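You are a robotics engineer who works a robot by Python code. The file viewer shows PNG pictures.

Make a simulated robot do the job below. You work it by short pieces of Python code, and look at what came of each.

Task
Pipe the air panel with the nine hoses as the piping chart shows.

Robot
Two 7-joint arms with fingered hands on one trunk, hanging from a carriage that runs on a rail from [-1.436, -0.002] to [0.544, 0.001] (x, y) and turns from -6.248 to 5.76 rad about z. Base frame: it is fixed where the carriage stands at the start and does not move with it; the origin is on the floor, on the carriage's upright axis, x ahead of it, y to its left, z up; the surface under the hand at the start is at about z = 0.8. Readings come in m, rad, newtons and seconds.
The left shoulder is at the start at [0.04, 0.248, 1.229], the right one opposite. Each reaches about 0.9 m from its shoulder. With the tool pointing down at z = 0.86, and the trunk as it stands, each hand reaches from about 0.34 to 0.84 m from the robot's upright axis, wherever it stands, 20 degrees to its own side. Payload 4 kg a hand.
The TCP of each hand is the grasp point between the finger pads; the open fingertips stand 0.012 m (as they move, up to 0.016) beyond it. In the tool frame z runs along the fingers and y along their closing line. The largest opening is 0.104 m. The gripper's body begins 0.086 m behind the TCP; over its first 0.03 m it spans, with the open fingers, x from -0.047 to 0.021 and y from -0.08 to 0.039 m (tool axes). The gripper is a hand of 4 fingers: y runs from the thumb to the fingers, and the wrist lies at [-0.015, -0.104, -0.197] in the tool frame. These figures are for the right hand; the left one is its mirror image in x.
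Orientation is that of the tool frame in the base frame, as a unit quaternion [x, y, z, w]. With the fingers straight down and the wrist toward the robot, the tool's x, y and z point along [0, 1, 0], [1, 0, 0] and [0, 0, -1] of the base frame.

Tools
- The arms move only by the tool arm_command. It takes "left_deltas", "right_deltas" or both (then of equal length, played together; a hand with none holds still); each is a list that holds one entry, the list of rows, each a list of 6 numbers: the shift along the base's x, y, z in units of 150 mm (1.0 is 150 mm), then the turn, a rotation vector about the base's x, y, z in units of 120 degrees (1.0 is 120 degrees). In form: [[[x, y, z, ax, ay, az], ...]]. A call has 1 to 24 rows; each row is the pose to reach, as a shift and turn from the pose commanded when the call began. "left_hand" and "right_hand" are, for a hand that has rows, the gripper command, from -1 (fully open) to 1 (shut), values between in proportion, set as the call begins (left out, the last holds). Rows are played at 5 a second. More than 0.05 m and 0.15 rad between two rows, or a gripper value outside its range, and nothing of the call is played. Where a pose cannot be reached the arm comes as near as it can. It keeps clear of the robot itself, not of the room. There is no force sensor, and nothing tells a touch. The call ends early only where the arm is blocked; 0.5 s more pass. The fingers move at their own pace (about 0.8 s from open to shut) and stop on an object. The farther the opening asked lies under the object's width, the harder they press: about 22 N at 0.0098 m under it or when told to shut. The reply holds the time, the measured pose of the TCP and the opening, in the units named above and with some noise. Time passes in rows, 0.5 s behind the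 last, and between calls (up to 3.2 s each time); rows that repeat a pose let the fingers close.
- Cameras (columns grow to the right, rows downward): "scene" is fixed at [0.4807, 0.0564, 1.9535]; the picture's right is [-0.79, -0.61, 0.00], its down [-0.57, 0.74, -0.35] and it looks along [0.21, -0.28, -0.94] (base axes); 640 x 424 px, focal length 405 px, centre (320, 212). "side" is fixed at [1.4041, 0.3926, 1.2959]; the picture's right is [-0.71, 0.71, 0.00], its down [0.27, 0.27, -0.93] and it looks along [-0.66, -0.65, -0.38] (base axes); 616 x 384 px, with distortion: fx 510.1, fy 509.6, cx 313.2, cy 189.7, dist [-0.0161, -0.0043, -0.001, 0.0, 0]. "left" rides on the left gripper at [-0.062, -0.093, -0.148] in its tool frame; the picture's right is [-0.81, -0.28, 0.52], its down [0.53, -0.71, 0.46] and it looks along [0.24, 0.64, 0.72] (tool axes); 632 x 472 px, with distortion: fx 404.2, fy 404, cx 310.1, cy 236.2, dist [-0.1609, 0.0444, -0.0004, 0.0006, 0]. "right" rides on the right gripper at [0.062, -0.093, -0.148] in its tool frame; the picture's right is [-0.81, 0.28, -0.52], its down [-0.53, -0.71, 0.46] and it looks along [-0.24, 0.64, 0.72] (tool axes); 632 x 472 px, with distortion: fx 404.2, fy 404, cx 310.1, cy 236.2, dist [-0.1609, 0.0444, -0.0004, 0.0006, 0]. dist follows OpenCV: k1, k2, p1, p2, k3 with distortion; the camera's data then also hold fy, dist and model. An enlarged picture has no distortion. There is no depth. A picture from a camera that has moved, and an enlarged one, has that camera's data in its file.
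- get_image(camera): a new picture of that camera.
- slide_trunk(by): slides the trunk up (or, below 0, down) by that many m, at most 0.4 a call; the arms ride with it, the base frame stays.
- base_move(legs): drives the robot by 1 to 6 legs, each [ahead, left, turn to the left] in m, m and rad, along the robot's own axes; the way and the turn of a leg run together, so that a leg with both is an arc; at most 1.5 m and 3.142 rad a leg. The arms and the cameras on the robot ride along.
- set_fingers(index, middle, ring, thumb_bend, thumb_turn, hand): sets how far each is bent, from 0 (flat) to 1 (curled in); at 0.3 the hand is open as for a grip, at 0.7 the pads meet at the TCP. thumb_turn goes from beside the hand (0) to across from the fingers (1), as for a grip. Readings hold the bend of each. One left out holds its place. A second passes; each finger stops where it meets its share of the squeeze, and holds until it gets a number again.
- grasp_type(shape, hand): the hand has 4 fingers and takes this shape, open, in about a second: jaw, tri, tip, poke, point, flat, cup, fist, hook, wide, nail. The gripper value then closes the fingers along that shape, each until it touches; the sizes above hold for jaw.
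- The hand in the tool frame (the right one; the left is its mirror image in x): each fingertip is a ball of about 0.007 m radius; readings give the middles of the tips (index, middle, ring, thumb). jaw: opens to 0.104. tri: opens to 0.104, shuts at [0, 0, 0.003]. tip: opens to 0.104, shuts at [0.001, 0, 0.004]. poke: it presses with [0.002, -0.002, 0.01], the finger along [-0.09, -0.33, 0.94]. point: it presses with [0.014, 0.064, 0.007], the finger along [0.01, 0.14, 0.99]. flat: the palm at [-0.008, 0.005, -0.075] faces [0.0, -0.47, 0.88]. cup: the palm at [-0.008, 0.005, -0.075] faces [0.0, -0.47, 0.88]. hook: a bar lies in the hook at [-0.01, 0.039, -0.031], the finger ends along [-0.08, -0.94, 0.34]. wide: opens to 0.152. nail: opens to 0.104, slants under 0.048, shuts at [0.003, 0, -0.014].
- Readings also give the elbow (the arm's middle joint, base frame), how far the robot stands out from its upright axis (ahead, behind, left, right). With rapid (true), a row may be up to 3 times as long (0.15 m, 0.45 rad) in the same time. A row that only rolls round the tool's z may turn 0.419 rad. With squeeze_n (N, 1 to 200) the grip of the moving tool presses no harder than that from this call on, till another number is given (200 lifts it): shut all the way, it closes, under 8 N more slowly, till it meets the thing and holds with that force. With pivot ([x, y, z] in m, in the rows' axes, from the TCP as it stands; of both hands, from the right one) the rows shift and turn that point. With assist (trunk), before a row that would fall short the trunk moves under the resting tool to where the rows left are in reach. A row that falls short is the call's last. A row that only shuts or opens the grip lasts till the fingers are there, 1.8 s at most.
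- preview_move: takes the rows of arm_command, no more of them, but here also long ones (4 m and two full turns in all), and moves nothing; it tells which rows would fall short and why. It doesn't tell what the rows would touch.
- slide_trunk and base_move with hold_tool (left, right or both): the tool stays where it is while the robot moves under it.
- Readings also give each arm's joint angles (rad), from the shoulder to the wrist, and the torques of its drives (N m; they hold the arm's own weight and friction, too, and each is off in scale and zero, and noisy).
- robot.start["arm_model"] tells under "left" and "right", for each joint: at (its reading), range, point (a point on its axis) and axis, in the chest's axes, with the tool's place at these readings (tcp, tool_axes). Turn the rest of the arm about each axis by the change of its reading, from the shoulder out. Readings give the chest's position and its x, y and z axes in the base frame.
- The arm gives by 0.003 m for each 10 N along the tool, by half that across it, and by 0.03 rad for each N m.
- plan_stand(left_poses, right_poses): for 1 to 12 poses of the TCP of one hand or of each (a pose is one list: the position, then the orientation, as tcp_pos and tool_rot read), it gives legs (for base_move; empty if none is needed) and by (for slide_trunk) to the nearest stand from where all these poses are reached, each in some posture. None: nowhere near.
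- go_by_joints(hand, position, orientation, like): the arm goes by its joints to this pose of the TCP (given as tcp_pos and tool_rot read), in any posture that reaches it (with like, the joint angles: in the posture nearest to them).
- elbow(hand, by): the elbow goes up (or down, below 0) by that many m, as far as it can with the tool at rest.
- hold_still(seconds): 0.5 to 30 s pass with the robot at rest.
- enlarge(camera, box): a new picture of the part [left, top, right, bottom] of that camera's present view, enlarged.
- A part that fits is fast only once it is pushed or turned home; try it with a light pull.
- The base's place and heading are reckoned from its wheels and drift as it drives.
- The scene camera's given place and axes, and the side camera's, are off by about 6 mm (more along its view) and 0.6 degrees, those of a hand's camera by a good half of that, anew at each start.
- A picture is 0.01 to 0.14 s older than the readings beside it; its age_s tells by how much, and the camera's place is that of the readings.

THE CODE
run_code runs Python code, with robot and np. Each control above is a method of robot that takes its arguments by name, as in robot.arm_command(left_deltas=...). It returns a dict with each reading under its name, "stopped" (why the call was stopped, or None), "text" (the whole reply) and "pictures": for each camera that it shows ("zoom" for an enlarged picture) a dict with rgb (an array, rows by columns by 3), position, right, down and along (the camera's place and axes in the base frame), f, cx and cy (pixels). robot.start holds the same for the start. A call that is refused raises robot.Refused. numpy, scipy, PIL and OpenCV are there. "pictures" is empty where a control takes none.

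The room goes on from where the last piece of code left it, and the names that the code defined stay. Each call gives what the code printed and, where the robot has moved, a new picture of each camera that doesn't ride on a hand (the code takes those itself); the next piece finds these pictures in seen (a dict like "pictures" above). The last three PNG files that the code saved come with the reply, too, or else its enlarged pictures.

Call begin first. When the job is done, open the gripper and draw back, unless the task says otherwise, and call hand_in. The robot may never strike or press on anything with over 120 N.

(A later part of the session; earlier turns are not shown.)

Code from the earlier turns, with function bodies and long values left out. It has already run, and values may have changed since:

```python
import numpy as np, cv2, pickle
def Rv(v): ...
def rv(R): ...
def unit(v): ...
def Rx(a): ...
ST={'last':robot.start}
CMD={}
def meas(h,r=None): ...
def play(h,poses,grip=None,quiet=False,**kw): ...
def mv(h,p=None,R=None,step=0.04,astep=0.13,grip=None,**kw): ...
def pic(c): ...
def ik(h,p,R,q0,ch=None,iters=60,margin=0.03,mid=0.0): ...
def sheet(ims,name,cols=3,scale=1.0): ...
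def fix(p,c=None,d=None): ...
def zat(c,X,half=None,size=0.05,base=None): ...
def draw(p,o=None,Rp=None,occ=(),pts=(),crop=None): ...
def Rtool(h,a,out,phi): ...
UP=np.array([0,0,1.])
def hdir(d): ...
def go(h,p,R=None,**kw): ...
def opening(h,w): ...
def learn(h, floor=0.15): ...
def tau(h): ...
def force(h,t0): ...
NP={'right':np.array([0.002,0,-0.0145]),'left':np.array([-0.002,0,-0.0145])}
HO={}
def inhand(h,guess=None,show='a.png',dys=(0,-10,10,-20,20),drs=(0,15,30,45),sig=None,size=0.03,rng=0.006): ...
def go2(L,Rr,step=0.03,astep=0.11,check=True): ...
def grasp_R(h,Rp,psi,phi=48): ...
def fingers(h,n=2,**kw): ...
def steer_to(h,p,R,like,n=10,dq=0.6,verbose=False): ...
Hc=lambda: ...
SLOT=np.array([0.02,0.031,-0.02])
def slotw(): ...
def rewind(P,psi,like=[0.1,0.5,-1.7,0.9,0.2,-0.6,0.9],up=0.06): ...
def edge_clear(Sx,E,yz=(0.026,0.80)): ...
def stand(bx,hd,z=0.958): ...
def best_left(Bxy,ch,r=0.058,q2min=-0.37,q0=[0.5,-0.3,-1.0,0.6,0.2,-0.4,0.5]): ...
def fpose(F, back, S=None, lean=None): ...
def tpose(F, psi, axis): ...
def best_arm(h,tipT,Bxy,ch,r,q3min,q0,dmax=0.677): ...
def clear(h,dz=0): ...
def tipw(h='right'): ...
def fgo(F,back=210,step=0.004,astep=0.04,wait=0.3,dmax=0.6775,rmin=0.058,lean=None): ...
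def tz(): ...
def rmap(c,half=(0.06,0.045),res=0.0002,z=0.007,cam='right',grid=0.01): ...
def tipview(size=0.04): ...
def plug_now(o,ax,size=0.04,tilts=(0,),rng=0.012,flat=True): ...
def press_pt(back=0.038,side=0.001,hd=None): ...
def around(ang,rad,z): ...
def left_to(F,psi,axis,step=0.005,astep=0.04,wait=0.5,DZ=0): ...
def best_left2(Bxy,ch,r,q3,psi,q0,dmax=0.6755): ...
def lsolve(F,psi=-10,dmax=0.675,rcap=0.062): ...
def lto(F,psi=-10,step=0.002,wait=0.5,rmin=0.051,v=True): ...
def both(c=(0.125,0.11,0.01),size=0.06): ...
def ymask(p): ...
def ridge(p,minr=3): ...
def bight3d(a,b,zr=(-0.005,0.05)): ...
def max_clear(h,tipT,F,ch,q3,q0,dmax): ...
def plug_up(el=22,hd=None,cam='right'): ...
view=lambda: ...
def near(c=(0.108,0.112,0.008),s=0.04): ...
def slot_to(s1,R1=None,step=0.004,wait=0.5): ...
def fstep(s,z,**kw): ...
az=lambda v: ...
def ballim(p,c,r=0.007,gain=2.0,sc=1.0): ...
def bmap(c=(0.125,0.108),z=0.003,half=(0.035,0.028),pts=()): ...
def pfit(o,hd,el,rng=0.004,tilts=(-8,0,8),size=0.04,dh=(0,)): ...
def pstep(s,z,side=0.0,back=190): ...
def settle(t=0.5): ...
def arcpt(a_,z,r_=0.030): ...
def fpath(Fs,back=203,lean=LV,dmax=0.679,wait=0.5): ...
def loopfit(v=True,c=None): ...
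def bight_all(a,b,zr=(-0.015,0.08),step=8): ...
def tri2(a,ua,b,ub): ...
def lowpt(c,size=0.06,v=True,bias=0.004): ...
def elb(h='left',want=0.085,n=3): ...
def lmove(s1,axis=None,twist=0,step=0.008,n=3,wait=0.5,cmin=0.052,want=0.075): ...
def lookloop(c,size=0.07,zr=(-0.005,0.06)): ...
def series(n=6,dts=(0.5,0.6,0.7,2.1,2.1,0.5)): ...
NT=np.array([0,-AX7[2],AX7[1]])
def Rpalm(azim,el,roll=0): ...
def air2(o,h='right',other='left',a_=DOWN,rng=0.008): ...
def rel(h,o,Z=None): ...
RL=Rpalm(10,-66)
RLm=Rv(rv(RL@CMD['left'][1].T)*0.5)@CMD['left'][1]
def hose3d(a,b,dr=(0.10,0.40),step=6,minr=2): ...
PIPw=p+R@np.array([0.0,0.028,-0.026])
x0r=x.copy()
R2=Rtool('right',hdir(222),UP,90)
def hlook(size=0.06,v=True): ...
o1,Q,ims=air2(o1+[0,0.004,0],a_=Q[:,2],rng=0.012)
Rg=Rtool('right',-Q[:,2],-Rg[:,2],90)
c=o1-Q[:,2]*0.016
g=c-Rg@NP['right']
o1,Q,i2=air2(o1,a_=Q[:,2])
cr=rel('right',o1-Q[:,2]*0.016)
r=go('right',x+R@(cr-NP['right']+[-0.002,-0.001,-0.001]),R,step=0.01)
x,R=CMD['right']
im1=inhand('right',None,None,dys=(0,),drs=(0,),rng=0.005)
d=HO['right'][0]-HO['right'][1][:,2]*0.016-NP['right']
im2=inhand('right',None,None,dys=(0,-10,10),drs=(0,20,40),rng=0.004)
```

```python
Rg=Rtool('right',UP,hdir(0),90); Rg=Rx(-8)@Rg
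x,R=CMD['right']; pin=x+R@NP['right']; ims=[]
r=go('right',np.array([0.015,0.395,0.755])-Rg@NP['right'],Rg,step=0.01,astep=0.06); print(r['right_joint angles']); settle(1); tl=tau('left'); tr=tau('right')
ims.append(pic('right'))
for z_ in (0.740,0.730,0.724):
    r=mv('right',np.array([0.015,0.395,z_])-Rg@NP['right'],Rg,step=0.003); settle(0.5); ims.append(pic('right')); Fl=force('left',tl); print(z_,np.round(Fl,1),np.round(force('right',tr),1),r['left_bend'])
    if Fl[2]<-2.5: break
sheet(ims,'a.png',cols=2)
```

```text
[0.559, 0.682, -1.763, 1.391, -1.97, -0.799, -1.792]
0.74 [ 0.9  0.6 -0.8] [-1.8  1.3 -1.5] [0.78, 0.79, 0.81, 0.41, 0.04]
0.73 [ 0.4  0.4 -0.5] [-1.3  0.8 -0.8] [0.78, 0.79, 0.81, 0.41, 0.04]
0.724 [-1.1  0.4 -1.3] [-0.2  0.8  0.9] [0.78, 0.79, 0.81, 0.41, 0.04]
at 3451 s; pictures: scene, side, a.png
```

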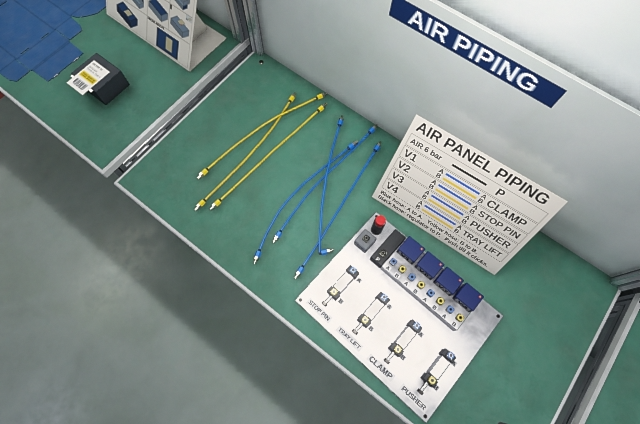

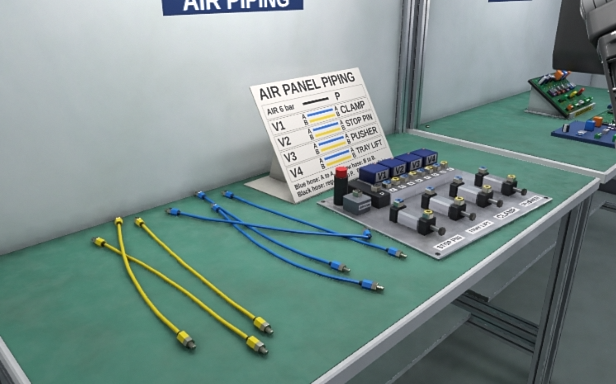

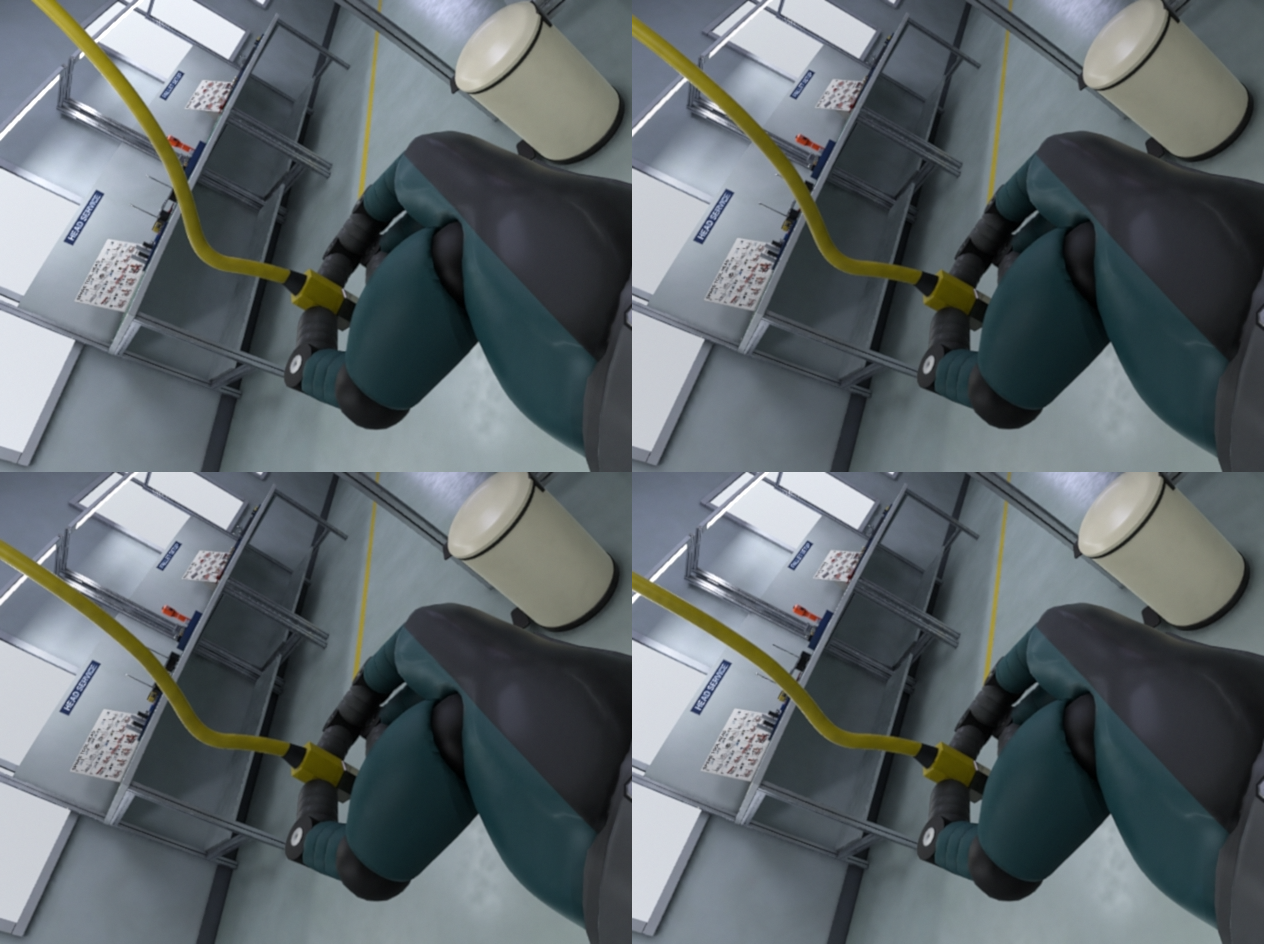

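```python
ims=[]
for z_ in (0.720,0.716,0.713,0.710,0.707,0.704):
    r=mv('right',np.array([0.015,0.395,z_])-Rg@NP['right'],Rg,step=0.002); settle(0.5); ims.append(pic('right')); Fl=force('left',tl); Fr=force('right',tr); print(z_,np.round(Fl,1),np.round(Fr,1),r['left_bend'],r['right_opening'])
    if (Fr[2]-Fl[2])/2>3.2: break
sheet(ims[-3:]+[pic('left')],'a.png',cols=2)
```

```text
0.72 [-0.8 -1.2 -1.1] [ 0.8 -0.6  2.7] [0.78, 0.79, 0.81, 0.41, 0.04] 0.0066
0.716 [-1.2  0.3  0.8] [ 0.  -0.1  0.8] [0.78, 0.79, 0.8, 0.41, 0.04] 0.0066
0.713 [-1.7 -0.9  0.6] [0.3 0.4 0.6] [0.78, 0.8, 0.79, 0.41, 0.04] 0.0066
0.71 [-0.9 -0.3 -0.5] [ 0.1 -0.1  0.7] [0.78, 0.81, 0.81, 0.41, 0.04] 0.0066
0.707 [-0.3 -0.7  0.3] [-0.1  0.3  0.7] [0.78, 0.8, 0.79, 0.41, 0.04] 0.0066
0.704 [-0.5 -0.  -0.5] [ 0.9 -0.8  2.1] [0.78, 0.78, 0.77, 0.41, 0.04] 0.0066
at 3461 s; pictures: scene, side, a.png
```

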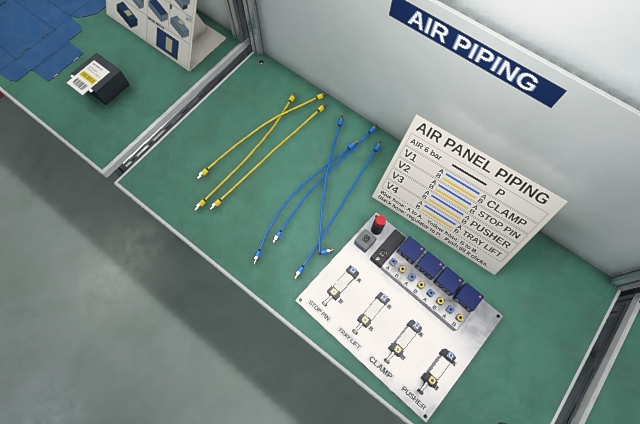

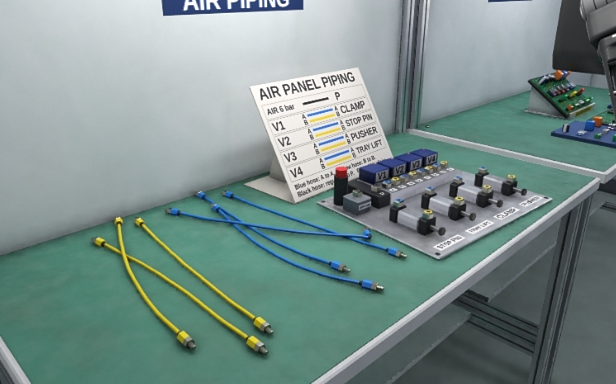

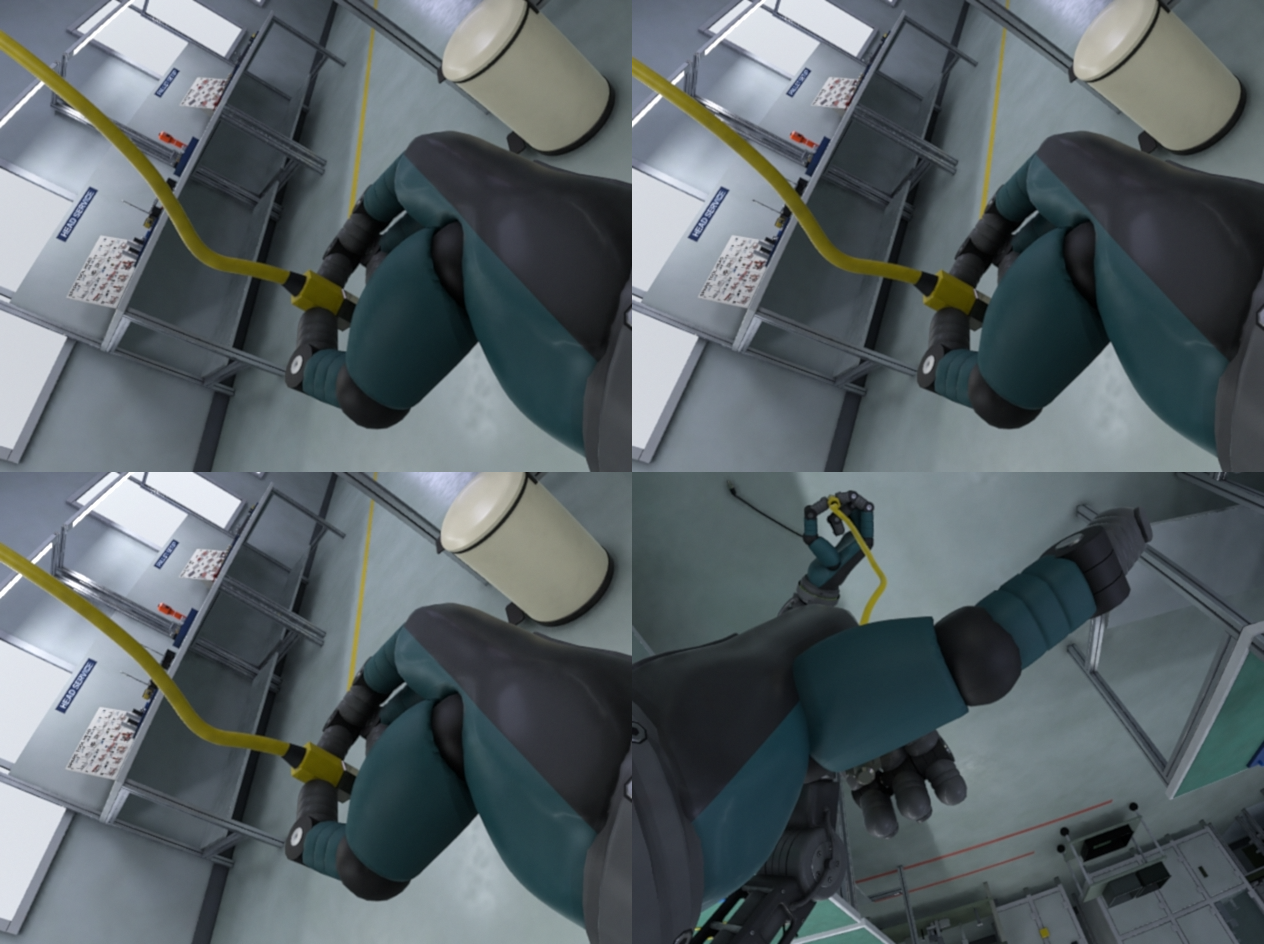

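```python
r=mv('right',np.array([0.04,0.40,0.745])-Rg@NP['right'],Rg,step=0.01); ims=[]
for k in range(4):
    settle(0.6); print(ST['last']['left_bend'],ST['last']['left_fingertips'][1:3]); ims.append(np.clip(zat('left',slotw(),size=0.04)['rgb']*1.4,0,255))
sheet(ims,'a.png',cols=2,scale=0.7)
```

```text
[0.79, 0.78, 0.79, 0.41, 0.04] [[0.0105, -0.0047, -0.012], [0.0245, -0.0098, -0.0174]]
[0.78, 0.79, 0.8, 0.41, 0.04] [[0.0106, -0.0072, -0.0157], [0.0249, -0.0114, -0.0201]]
[0.78, 0.8, 0.8, 0.41, 0.04] [[0.0104, -0.009, -0.0158], [0.0244, -0.0115, -0.0187]]
[0.78, 0.81, 0.8, 0.41, 0.04] [[0.0085, -0.0118, -0.017], [0.0239, -0.0108, -0.0193]]
at 3468 s; pictures: scene, side, a.png
```

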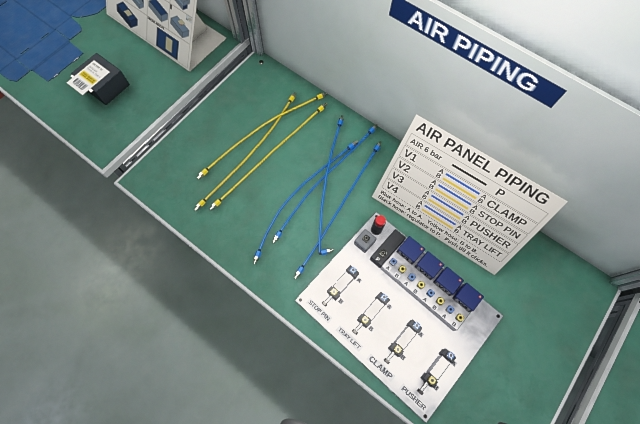

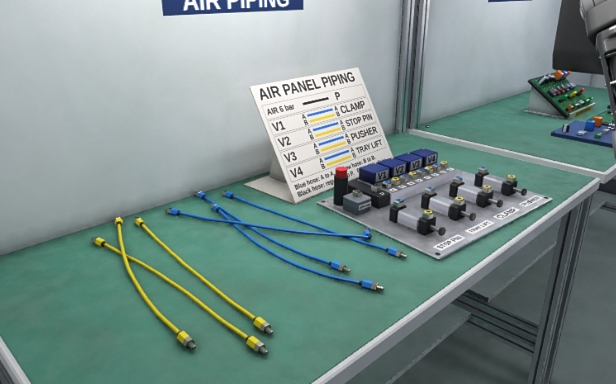

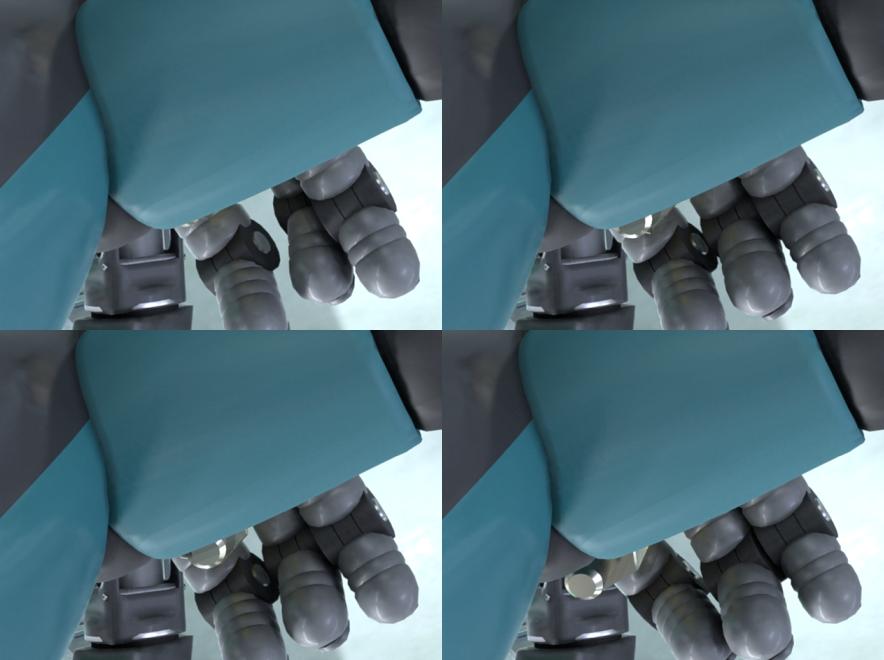

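```python
Rdn=Rtool('right',hdir(184),UP,90); Rmid=Rv(rv(Rdn@CMD['right'][1].T)*0.4)@CMD['right'][1]
r=go2((np.array([-0.03,0.40,1.02])-RLm@SLOT,RLm),((0.19,0.42,0.77),Rmid),step=0.02,astep=0.07); print(r['left_joint angles'],r['right_joint angles'],r['left_bend'])
Rdn=Rtool('right',hdir(200),UP,90); Pr_=np.array([0.18,0.47,0.92])
qt,e=ik('right',Pr_,Rdn,[1.0,1.25,-1.45,2.24,-2.5,0.92,-2.2]); print(np.round(qt,2),e)
r=steer_to('right',Pr_,Rdn,qt,dq=0.4); print(ST['last']['right_joint angles'],ST['last']['right_opening'])
r=go('left',np.array([-0.05,0.40,0.90])-RL@SLOT,RL,step=0.02,astep=0.06); print(r['left_joint angles'],tz())
r=go('right',x0r+[0.05,0.01,0.0],R2,step=0.015,astep=0.05); print(r['right_joint angles'])
ims=[]
for k in range(3):
    settle(0.8); print(ST['last']['left_bend']); ims.append(zat('right',PIPw+[0.01,0,0],size=0.05))
sheet(ims+[pic('right')],'a.png',cols=2)
```

```text
[1.553, 0.796, -1.744, 2.197, -1.763, 0.785, 0.101] [0.766, 1.213, -1.782, 1.745, -1.99, -0.316, -2.082] [0.78, 0.8, 0.8, 0.41, 0.04]
[ 1.02  1.24 -1.43  2.23 -2.48  0.94 -2.18] 9.791185220368243e-07
[1.033, 1.243, -1.45, 2.234, -2.473, 0.934, -2.182] 0.0067
[1.457, 0.649, -1.885, 1.991, -1.773, 0.848, -0.099] 1.2605
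[1.173, 1.059, -1.419, 2.152, -2.149, 0.934, -2.609]
[0.78, 0.8, 0.8, 0.41, 0.04]
[0.78, 0.8, 0.8, 0.41, 0.04]
[0.78, 0.8, 0.8, 0.41, 0.04]
at 3485 s; pictures: scene, side, a.png
```

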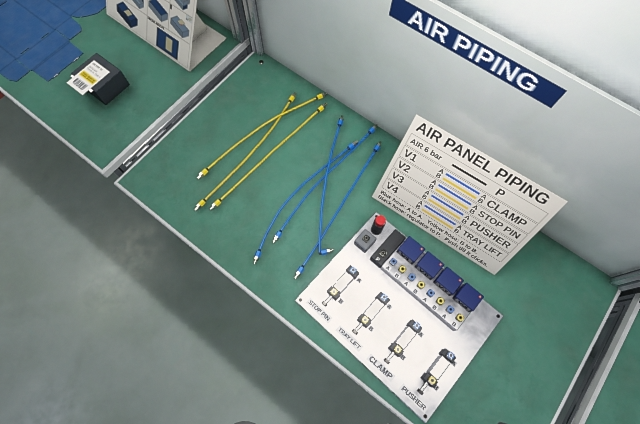

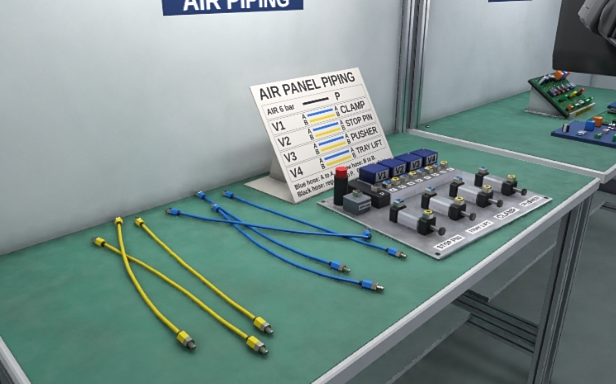

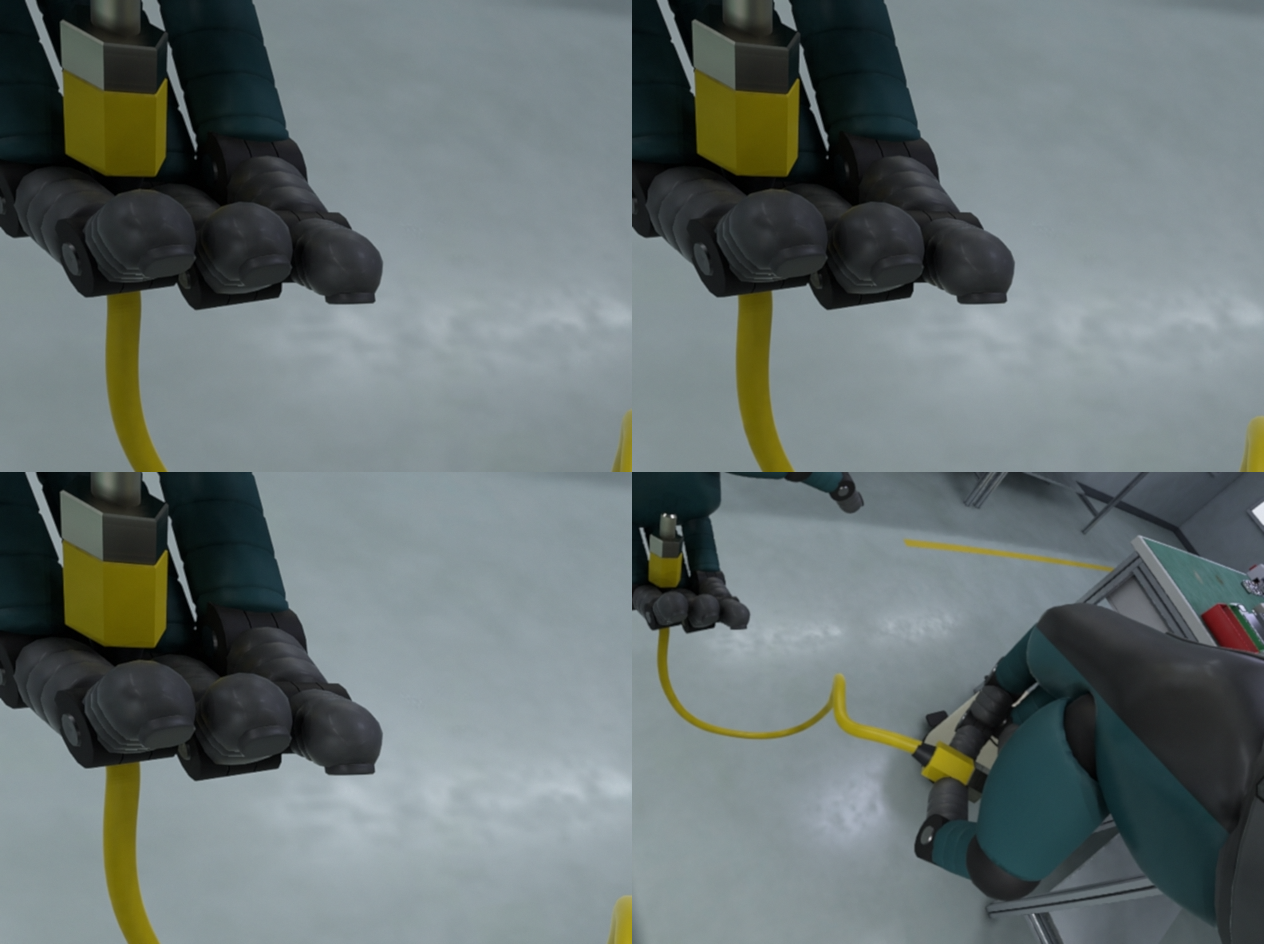

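```python
for k in range(4):
    T_=fingers('left',1,index=0.0)
    if ST['last']['left_bend'][0]<0.03: break
print(ST['last']['left_bend'])
r=go('right',x0r+[0.0,0.0,0.0],R2,step=0.008); settle(1); ims=hlook(0.08)
sheet(ims+[pic('right')],'a.png',cols=2)
```

```text
[0.01, 0.8, 0.8, 0.41, 0.04]
[[0.091, 0.053, 0.071], [0.09, 0.04, 0.067], [0.082, 0.035, 0.064], [0.077, 0.03, 0.059], [0.072, 0.027, 0.054], [0.061, 0.029, 0.043], [0.052, 0.034, 0.037], [0.037, 0.042, 0.03], [0.036, 0.043, 0.028], [0.041, 0.041, 0.026], [0.034, 0.045, 0.025], [0.042, 0.042, 0.023], [0.021, 0.051, 0.021], [0.034, 0.046, 0.02], [0.031, 0.048, 0.018], [0.028, 0.05, 0.016], [0.033, 0.048, 0.014], [0.035, 0.049, 0.012], [0.023, 0.054, 0.011], [0.032, 0.05, 0.008], [0.033, 0.051, 0.007], [0.019, 0.058, 0.005], [0.014, 0.06, 0.003], [0.017, 0.059, 0.002], [0.022, 0.059, -0.0], [0.027, 0.056, -0.003], [0.026, 0.055, -0.005], [0.021, 0.061, -0.007], [0.019, 0.063, -0.011], [0.021, 0.06, -0.014], [0.02, 0.062, -0.017]]
at 3492 s; pictures: scene, side, a.png
```

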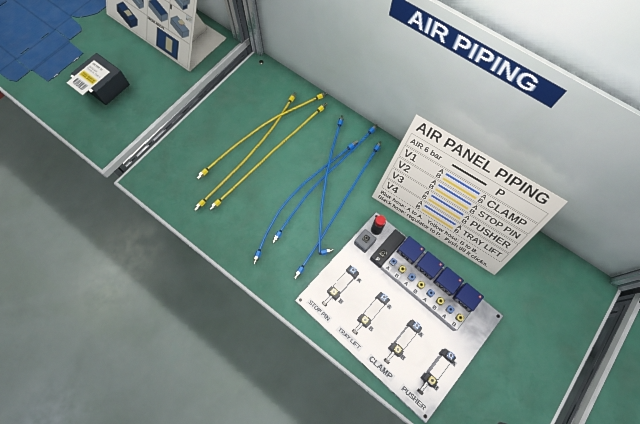

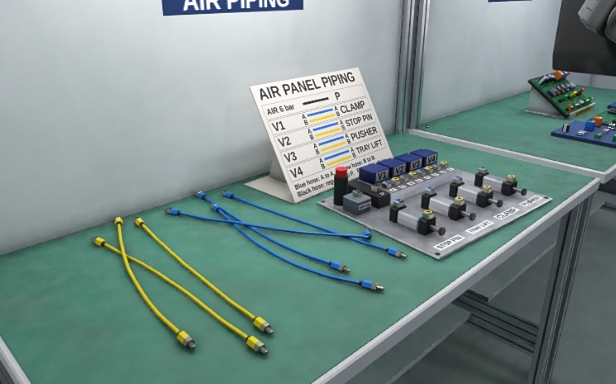

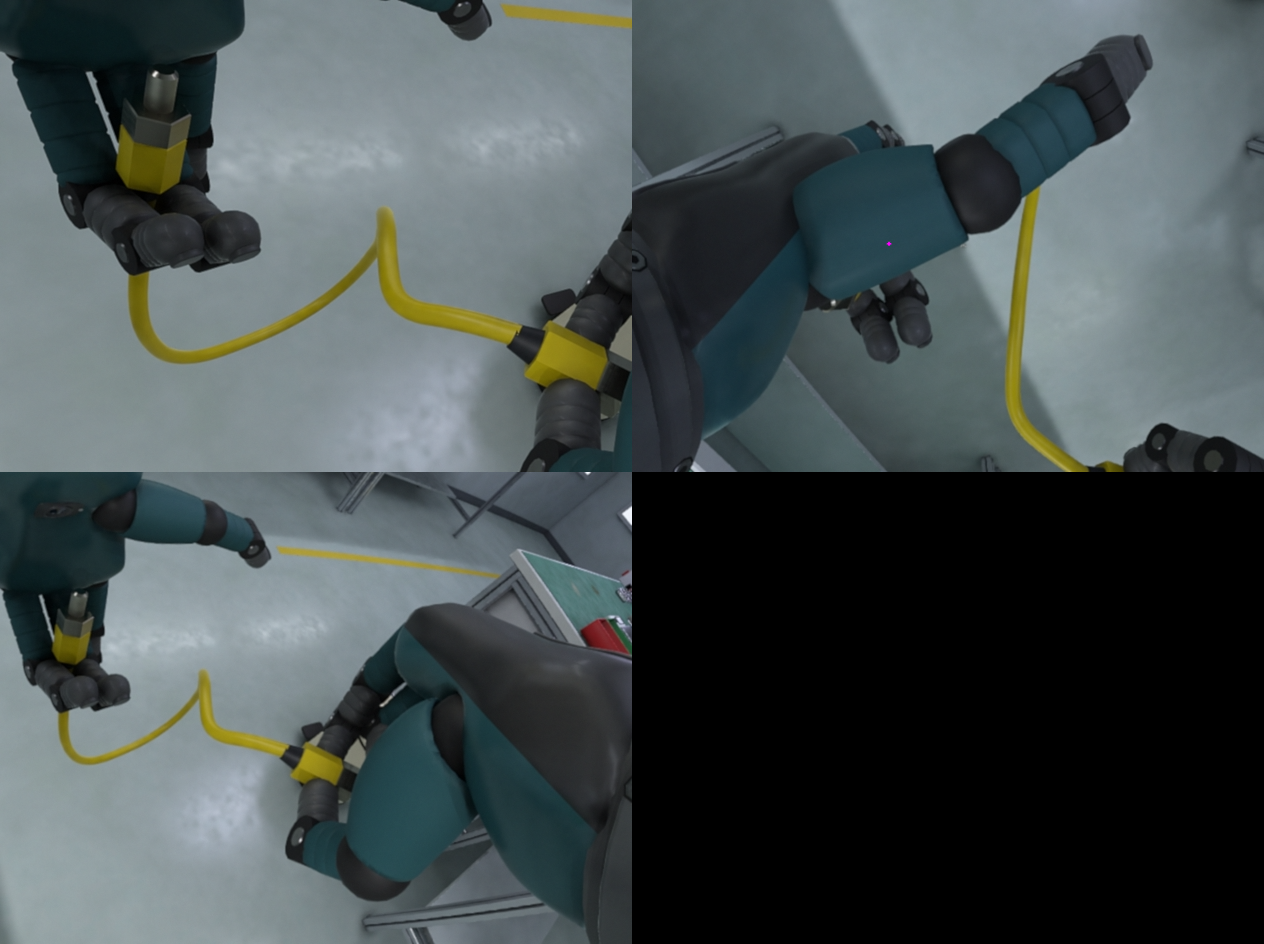

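```python
PIPt=np.array([0.0,0.028,-0.026])
RL2=Rpalm(-42,-66); r=go('left',PIPw-RL2@PIPt+[0,0,0],RL2,step=0.01,astep=0.05); print(r['left_joint angles'],r['left_bend']); settle(1)
def hlook(size=0.06,v=True):
    a=fix(pic('right')); b=fix(pic('left')); H_=hose3d(a,b,step=2); p,R=meas('left'); P0_=p+R@PIPt
    e_=unit((R@NT)*[1,1,0]); Fr_=np.c_[e_,np.cross(UP,e_),UP]
    if len(H_) and v:
        H_=H_[(H_[:,3]<0.008)&(H_[:,3]>0.004)]; H_=H_[np.argsort(-H_[:,2])]; print((np.round((H_[::6,:3]-P0_)@Fr_*1000)).astype(int).tolist())
    return [zat('right',P0_+[0.01,0,-0.01],size=size),draw(b,pts=[P0_])]
ims=hlook(0.08); sheet(ims+[pic('right')],'a.png',cols=2)
```

```text
[1.417, 0.545, -1.799, 1.721, -1.335, 1.148, -1.307] [0.0, 0.8, 0.8, 0.41, 0.04]
code351:4: RuntimeWarning: invalid value encountered in cast
  o,d=ray(a,u_,v_); d=unit(d); ts=np.arange(dr[0],dr[1],0.0005); X=o+d*ts[:,None]; front=(X-b['position'])@np.array(b['along'])>0.03; uv=proj(b,X).round().astype(int)
[[-13, 79, 129], [36, 100, 72], [43, 90, 67], [42, 85, 66], [42, 80, 63], [44, 103, 61], [42, 74, 59], [42, 71, 57], [40, 66, 53], [37, 62, 49], [31, 59, 47], [23, 56, 43], [17, 54, 40], [8, 52, 36], [-24, 50, -16], [-31, 50, -29], [-47, 54, -34], [-46, 52, -46], [-51, 54, -50], [-64, 49, -84], [-63, 44, -100], [-58, 36, -108], [-52, 29, -112], [-42, 17, -114], [-41, 16, -115]]
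at 3498 s; pictures: scene, side, a.png
```

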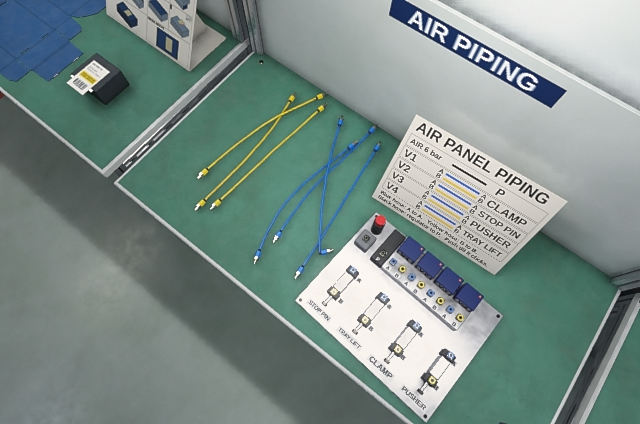

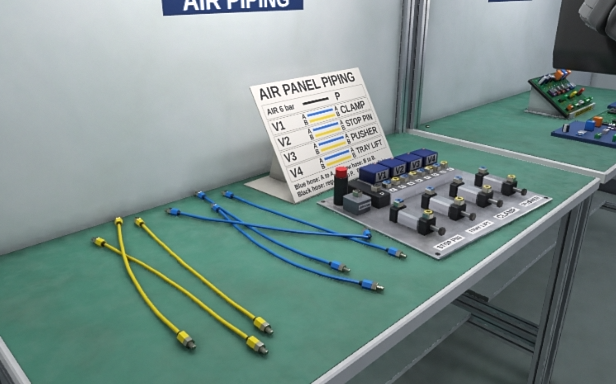

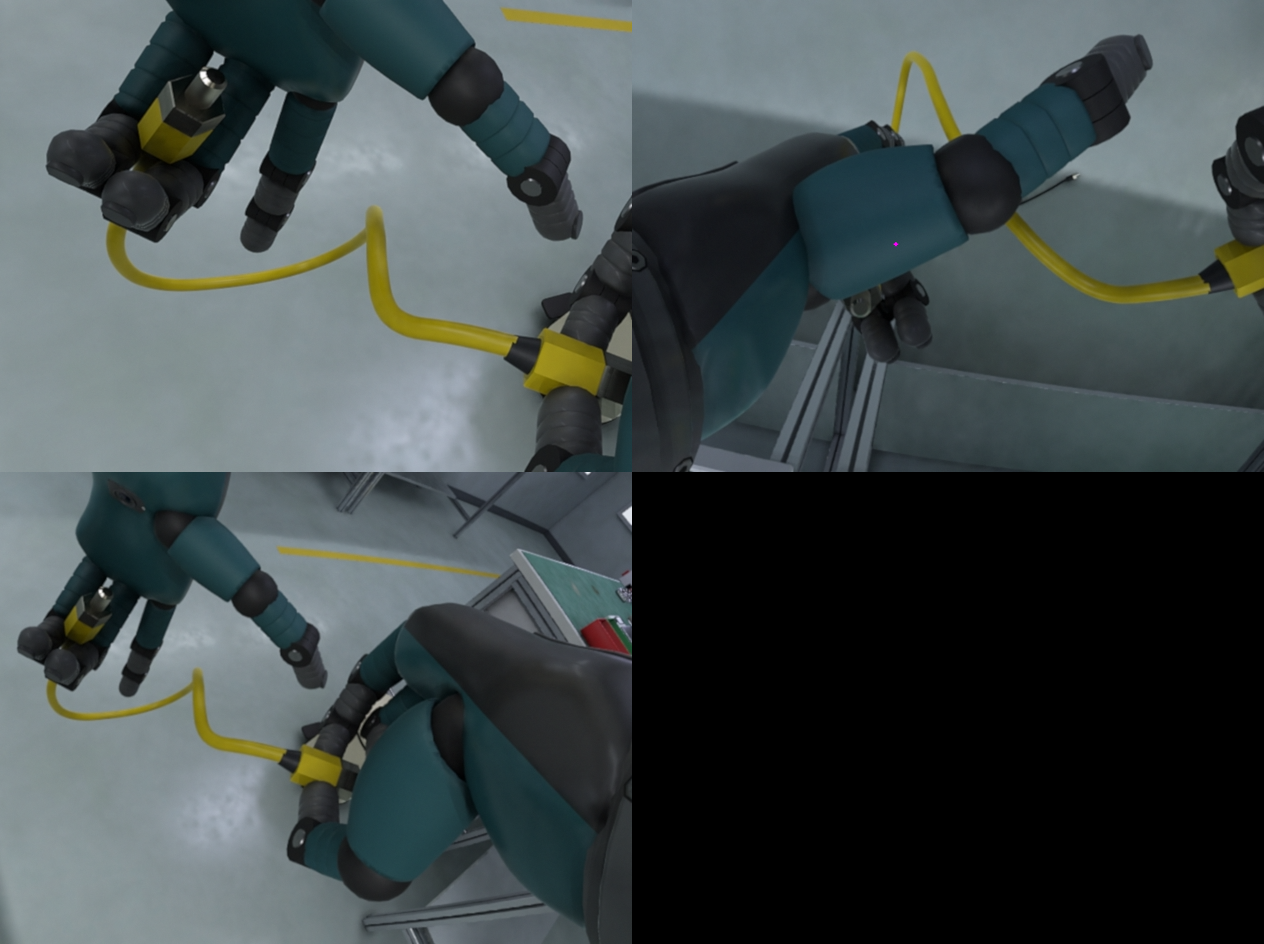

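```python
def lframe():
    p,R=CMD['left']; e_=unit((R@NT)*[1,1,0]); return np.c_[e_,np.cross(UP,e_),UP]
def rshift(d,step=0.006):
    x,R=CMD['right']; r=go('right',x+lframe()@(np.array(d)/1000),R,step=step); settle(1); return r
rshift((40,-10,-10),0.008)
RL2=Rpalm(-62,-66); r=go('left',PIPw-RL2@PIPt,RL2,step=0.01,astep=0.05); print(r['left_joint angles'],r['left_bend']); settle(1)
np.seterr(all='ignore')
ims=hlook(0.08); sheet(ims,'a.png',cols=2); print(np.round(lframe().T@(CMD['right'][0]-PIPw)*1000))
```

```text
[1.433, 0.456, -1.803, 1.613, -1.279, 1.297, -1.66] [0.0, 0.8, 0.8, 0.41, 0.04]
[[-10, 83, 124], [43, 116, 61], [48, 98, 58], [49, 94, 56], [47, 113, 54], [51, 85, 51], [52, 81, 48], [51, 75, 45], [38, 66, 43], [48, 71, 43], [46, 70, 42], [32, 63, 41], [27, 61, 37], [46, 65, 29], [42, 61, 18], [30, 54, -9], [-18, 54, -36], [-22, 55, -57], [-11, 51, -68], [-17, 54, -72], [-30, 57, -76], [-39, 52, -83], [-39, 48, -108], [-38, 41, -118], [-36, 35, -124], [-25, 18, -126], [-27, 22, -126], [-25, 18, -127]]
[ 41. 125.  47.]
at 3503 s; pictures: scene, side, a.png
```

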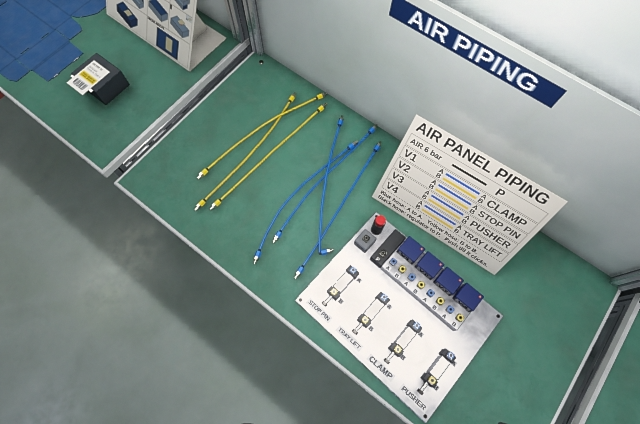

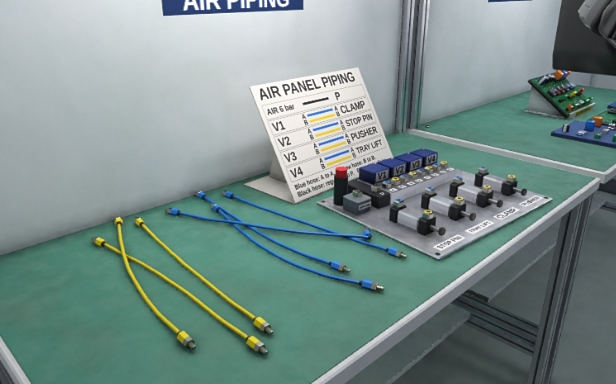

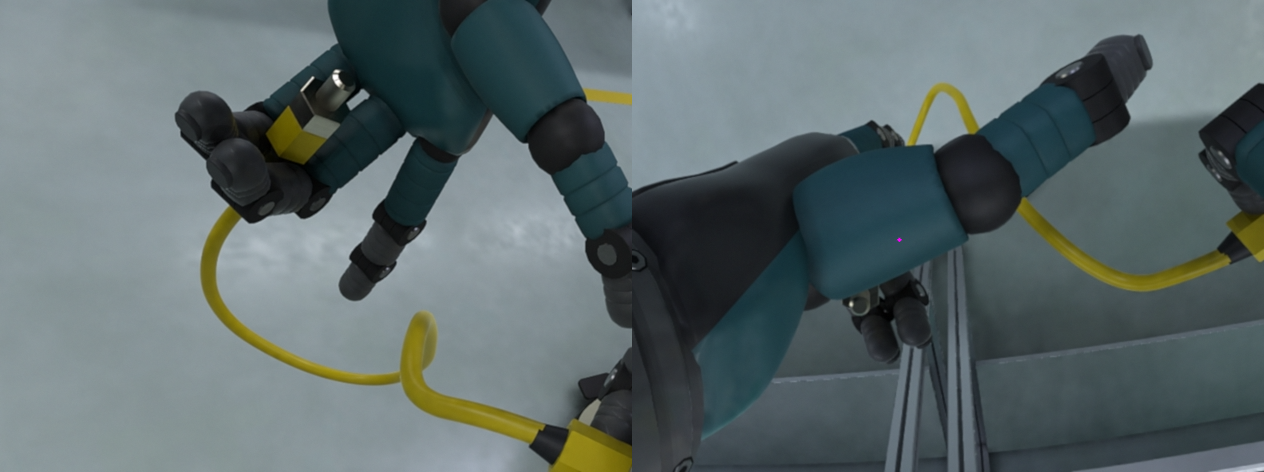

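```python
import inspect
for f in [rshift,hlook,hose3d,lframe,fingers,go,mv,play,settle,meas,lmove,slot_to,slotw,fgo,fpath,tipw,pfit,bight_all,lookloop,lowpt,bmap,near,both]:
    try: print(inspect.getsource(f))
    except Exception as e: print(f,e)
```

```text
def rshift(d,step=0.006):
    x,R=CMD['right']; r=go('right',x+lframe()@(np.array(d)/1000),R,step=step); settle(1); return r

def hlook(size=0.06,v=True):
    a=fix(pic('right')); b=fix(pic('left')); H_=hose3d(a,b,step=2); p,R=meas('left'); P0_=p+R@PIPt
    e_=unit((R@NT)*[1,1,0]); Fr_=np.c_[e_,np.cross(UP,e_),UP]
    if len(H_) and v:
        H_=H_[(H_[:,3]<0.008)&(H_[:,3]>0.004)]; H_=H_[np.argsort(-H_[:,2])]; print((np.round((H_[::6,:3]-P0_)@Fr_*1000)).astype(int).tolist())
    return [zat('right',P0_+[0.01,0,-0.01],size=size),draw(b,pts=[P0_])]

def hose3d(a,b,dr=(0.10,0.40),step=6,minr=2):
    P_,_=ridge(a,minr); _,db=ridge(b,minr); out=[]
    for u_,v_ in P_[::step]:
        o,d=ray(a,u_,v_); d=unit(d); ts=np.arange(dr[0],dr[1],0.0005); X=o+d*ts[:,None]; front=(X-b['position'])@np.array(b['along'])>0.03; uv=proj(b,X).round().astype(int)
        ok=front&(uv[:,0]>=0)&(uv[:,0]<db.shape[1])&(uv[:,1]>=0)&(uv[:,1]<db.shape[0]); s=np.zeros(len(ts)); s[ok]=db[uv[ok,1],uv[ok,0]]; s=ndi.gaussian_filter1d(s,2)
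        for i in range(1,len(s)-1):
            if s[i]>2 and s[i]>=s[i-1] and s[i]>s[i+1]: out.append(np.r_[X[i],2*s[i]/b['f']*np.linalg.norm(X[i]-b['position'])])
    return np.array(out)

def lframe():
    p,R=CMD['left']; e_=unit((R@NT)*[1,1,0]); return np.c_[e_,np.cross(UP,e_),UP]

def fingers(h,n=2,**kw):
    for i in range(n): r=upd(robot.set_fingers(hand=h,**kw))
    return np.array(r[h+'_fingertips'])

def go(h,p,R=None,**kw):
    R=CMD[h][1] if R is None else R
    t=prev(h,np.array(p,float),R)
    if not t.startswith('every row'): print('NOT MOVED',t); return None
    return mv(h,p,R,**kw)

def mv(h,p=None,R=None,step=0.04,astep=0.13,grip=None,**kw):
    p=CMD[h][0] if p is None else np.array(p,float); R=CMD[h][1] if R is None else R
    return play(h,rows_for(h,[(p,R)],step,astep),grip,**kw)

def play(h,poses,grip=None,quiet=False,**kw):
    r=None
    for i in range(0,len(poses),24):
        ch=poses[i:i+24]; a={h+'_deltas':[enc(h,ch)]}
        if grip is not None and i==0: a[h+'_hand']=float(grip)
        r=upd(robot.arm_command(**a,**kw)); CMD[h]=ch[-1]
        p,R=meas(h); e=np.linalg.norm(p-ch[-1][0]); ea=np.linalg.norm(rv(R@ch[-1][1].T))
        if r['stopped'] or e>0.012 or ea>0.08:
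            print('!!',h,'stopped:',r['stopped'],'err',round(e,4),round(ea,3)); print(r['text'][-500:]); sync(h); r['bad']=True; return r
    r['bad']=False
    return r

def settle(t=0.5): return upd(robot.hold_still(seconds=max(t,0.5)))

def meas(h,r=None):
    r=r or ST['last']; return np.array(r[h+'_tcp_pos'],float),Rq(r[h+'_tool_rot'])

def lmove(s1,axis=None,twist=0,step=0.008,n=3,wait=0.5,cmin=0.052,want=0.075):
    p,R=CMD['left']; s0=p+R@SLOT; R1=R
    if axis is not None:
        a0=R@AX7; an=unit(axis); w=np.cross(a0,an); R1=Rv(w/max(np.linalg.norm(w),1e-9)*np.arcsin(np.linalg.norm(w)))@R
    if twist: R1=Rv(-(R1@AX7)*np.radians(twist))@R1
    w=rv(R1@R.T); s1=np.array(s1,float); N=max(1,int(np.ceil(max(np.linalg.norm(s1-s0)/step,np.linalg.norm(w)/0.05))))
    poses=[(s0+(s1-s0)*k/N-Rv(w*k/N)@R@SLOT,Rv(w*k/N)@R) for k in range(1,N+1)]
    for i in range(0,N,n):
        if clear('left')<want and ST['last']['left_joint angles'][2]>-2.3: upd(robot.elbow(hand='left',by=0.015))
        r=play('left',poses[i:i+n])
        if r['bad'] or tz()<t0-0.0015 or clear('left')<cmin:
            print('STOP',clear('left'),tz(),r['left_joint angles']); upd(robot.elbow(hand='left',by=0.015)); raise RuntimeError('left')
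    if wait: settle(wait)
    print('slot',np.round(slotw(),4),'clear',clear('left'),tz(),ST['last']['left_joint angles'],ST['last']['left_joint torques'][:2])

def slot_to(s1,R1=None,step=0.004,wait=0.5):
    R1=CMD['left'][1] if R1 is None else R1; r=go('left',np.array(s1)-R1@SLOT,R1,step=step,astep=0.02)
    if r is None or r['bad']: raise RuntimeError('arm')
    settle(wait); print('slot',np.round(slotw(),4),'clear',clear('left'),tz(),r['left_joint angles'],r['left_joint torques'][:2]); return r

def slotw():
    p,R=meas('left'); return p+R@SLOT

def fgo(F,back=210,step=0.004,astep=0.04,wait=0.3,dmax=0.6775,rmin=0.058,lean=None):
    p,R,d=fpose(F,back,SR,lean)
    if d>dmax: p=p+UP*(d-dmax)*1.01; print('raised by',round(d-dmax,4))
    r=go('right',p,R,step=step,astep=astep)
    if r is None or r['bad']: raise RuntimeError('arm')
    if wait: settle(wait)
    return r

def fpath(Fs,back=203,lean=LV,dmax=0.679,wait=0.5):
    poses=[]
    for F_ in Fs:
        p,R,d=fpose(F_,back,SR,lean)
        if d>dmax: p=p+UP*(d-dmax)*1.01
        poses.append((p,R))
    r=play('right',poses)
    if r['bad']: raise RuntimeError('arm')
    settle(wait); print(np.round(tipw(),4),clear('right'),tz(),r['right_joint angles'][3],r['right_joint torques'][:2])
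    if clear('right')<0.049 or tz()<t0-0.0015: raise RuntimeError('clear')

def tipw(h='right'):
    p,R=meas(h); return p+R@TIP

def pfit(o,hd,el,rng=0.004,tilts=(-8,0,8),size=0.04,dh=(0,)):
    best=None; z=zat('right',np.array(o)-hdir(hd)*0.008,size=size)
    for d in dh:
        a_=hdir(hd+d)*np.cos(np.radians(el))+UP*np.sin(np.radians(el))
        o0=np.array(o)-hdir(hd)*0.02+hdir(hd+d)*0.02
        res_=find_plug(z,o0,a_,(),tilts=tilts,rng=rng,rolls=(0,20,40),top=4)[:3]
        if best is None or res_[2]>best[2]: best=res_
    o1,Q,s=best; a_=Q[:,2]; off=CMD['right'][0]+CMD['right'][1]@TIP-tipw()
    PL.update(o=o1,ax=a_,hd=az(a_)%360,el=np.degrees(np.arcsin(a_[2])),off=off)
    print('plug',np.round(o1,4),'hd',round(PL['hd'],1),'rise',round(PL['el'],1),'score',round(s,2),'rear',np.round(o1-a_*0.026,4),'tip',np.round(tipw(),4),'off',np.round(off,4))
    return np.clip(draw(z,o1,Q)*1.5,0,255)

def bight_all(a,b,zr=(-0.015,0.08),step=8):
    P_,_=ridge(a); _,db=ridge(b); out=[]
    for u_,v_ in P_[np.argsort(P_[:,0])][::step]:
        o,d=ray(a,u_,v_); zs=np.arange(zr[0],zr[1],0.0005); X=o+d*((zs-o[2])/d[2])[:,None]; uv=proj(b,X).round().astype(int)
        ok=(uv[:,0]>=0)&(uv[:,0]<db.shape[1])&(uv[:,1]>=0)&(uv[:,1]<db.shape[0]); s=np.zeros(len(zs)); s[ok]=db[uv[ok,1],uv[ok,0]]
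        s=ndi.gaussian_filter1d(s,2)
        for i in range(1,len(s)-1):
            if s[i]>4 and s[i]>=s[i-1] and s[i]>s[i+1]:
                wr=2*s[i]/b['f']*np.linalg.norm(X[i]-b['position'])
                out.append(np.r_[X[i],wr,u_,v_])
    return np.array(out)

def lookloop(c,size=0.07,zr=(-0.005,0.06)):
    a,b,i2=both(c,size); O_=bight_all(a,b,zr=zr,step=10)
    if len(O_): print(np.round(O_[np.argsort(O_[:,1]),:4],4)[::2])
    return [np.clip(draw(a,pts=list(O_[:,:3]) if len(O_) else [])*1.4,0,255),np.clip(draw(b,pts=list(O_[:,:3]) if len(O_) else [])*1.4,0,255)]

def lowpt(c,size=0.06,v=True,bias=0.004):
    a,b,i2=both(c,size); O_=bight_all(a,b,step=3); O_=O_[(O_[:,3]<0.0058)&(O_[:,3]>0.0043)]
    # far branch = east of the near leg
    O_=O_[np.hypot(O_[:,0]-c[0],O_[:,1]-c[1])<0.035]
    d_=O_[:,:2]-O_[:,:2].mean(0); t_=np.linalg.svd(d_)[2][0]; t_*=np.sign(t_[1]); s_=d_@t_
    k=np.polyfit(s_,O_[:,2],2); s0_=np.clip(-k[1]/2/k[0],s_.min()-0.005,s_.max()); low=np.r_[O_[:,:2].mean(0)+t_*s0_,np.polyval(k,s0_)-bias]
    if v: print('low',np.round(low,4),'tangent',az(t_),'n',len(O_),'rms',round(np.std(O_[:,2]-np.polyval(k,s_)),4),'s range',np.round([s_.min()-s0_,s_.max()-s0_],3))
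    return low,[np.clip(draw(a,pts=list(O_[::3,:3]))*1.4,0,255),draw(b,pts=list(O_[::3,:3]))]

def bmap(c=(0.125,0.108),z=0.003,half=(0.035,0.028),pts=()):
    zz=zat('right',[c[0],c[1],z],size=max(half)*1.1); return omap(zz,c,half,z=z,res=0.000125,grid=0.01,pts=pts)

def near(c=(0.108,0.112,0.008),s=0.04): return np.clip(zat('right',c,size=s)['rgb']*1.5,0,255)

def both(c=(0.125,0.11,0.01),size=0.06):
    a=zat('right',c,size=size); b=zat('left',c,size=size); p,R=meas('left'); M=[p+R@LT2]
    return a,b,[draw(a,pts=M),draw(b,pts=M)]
at 3503 s; pictures: none, as the robot has not moved
```

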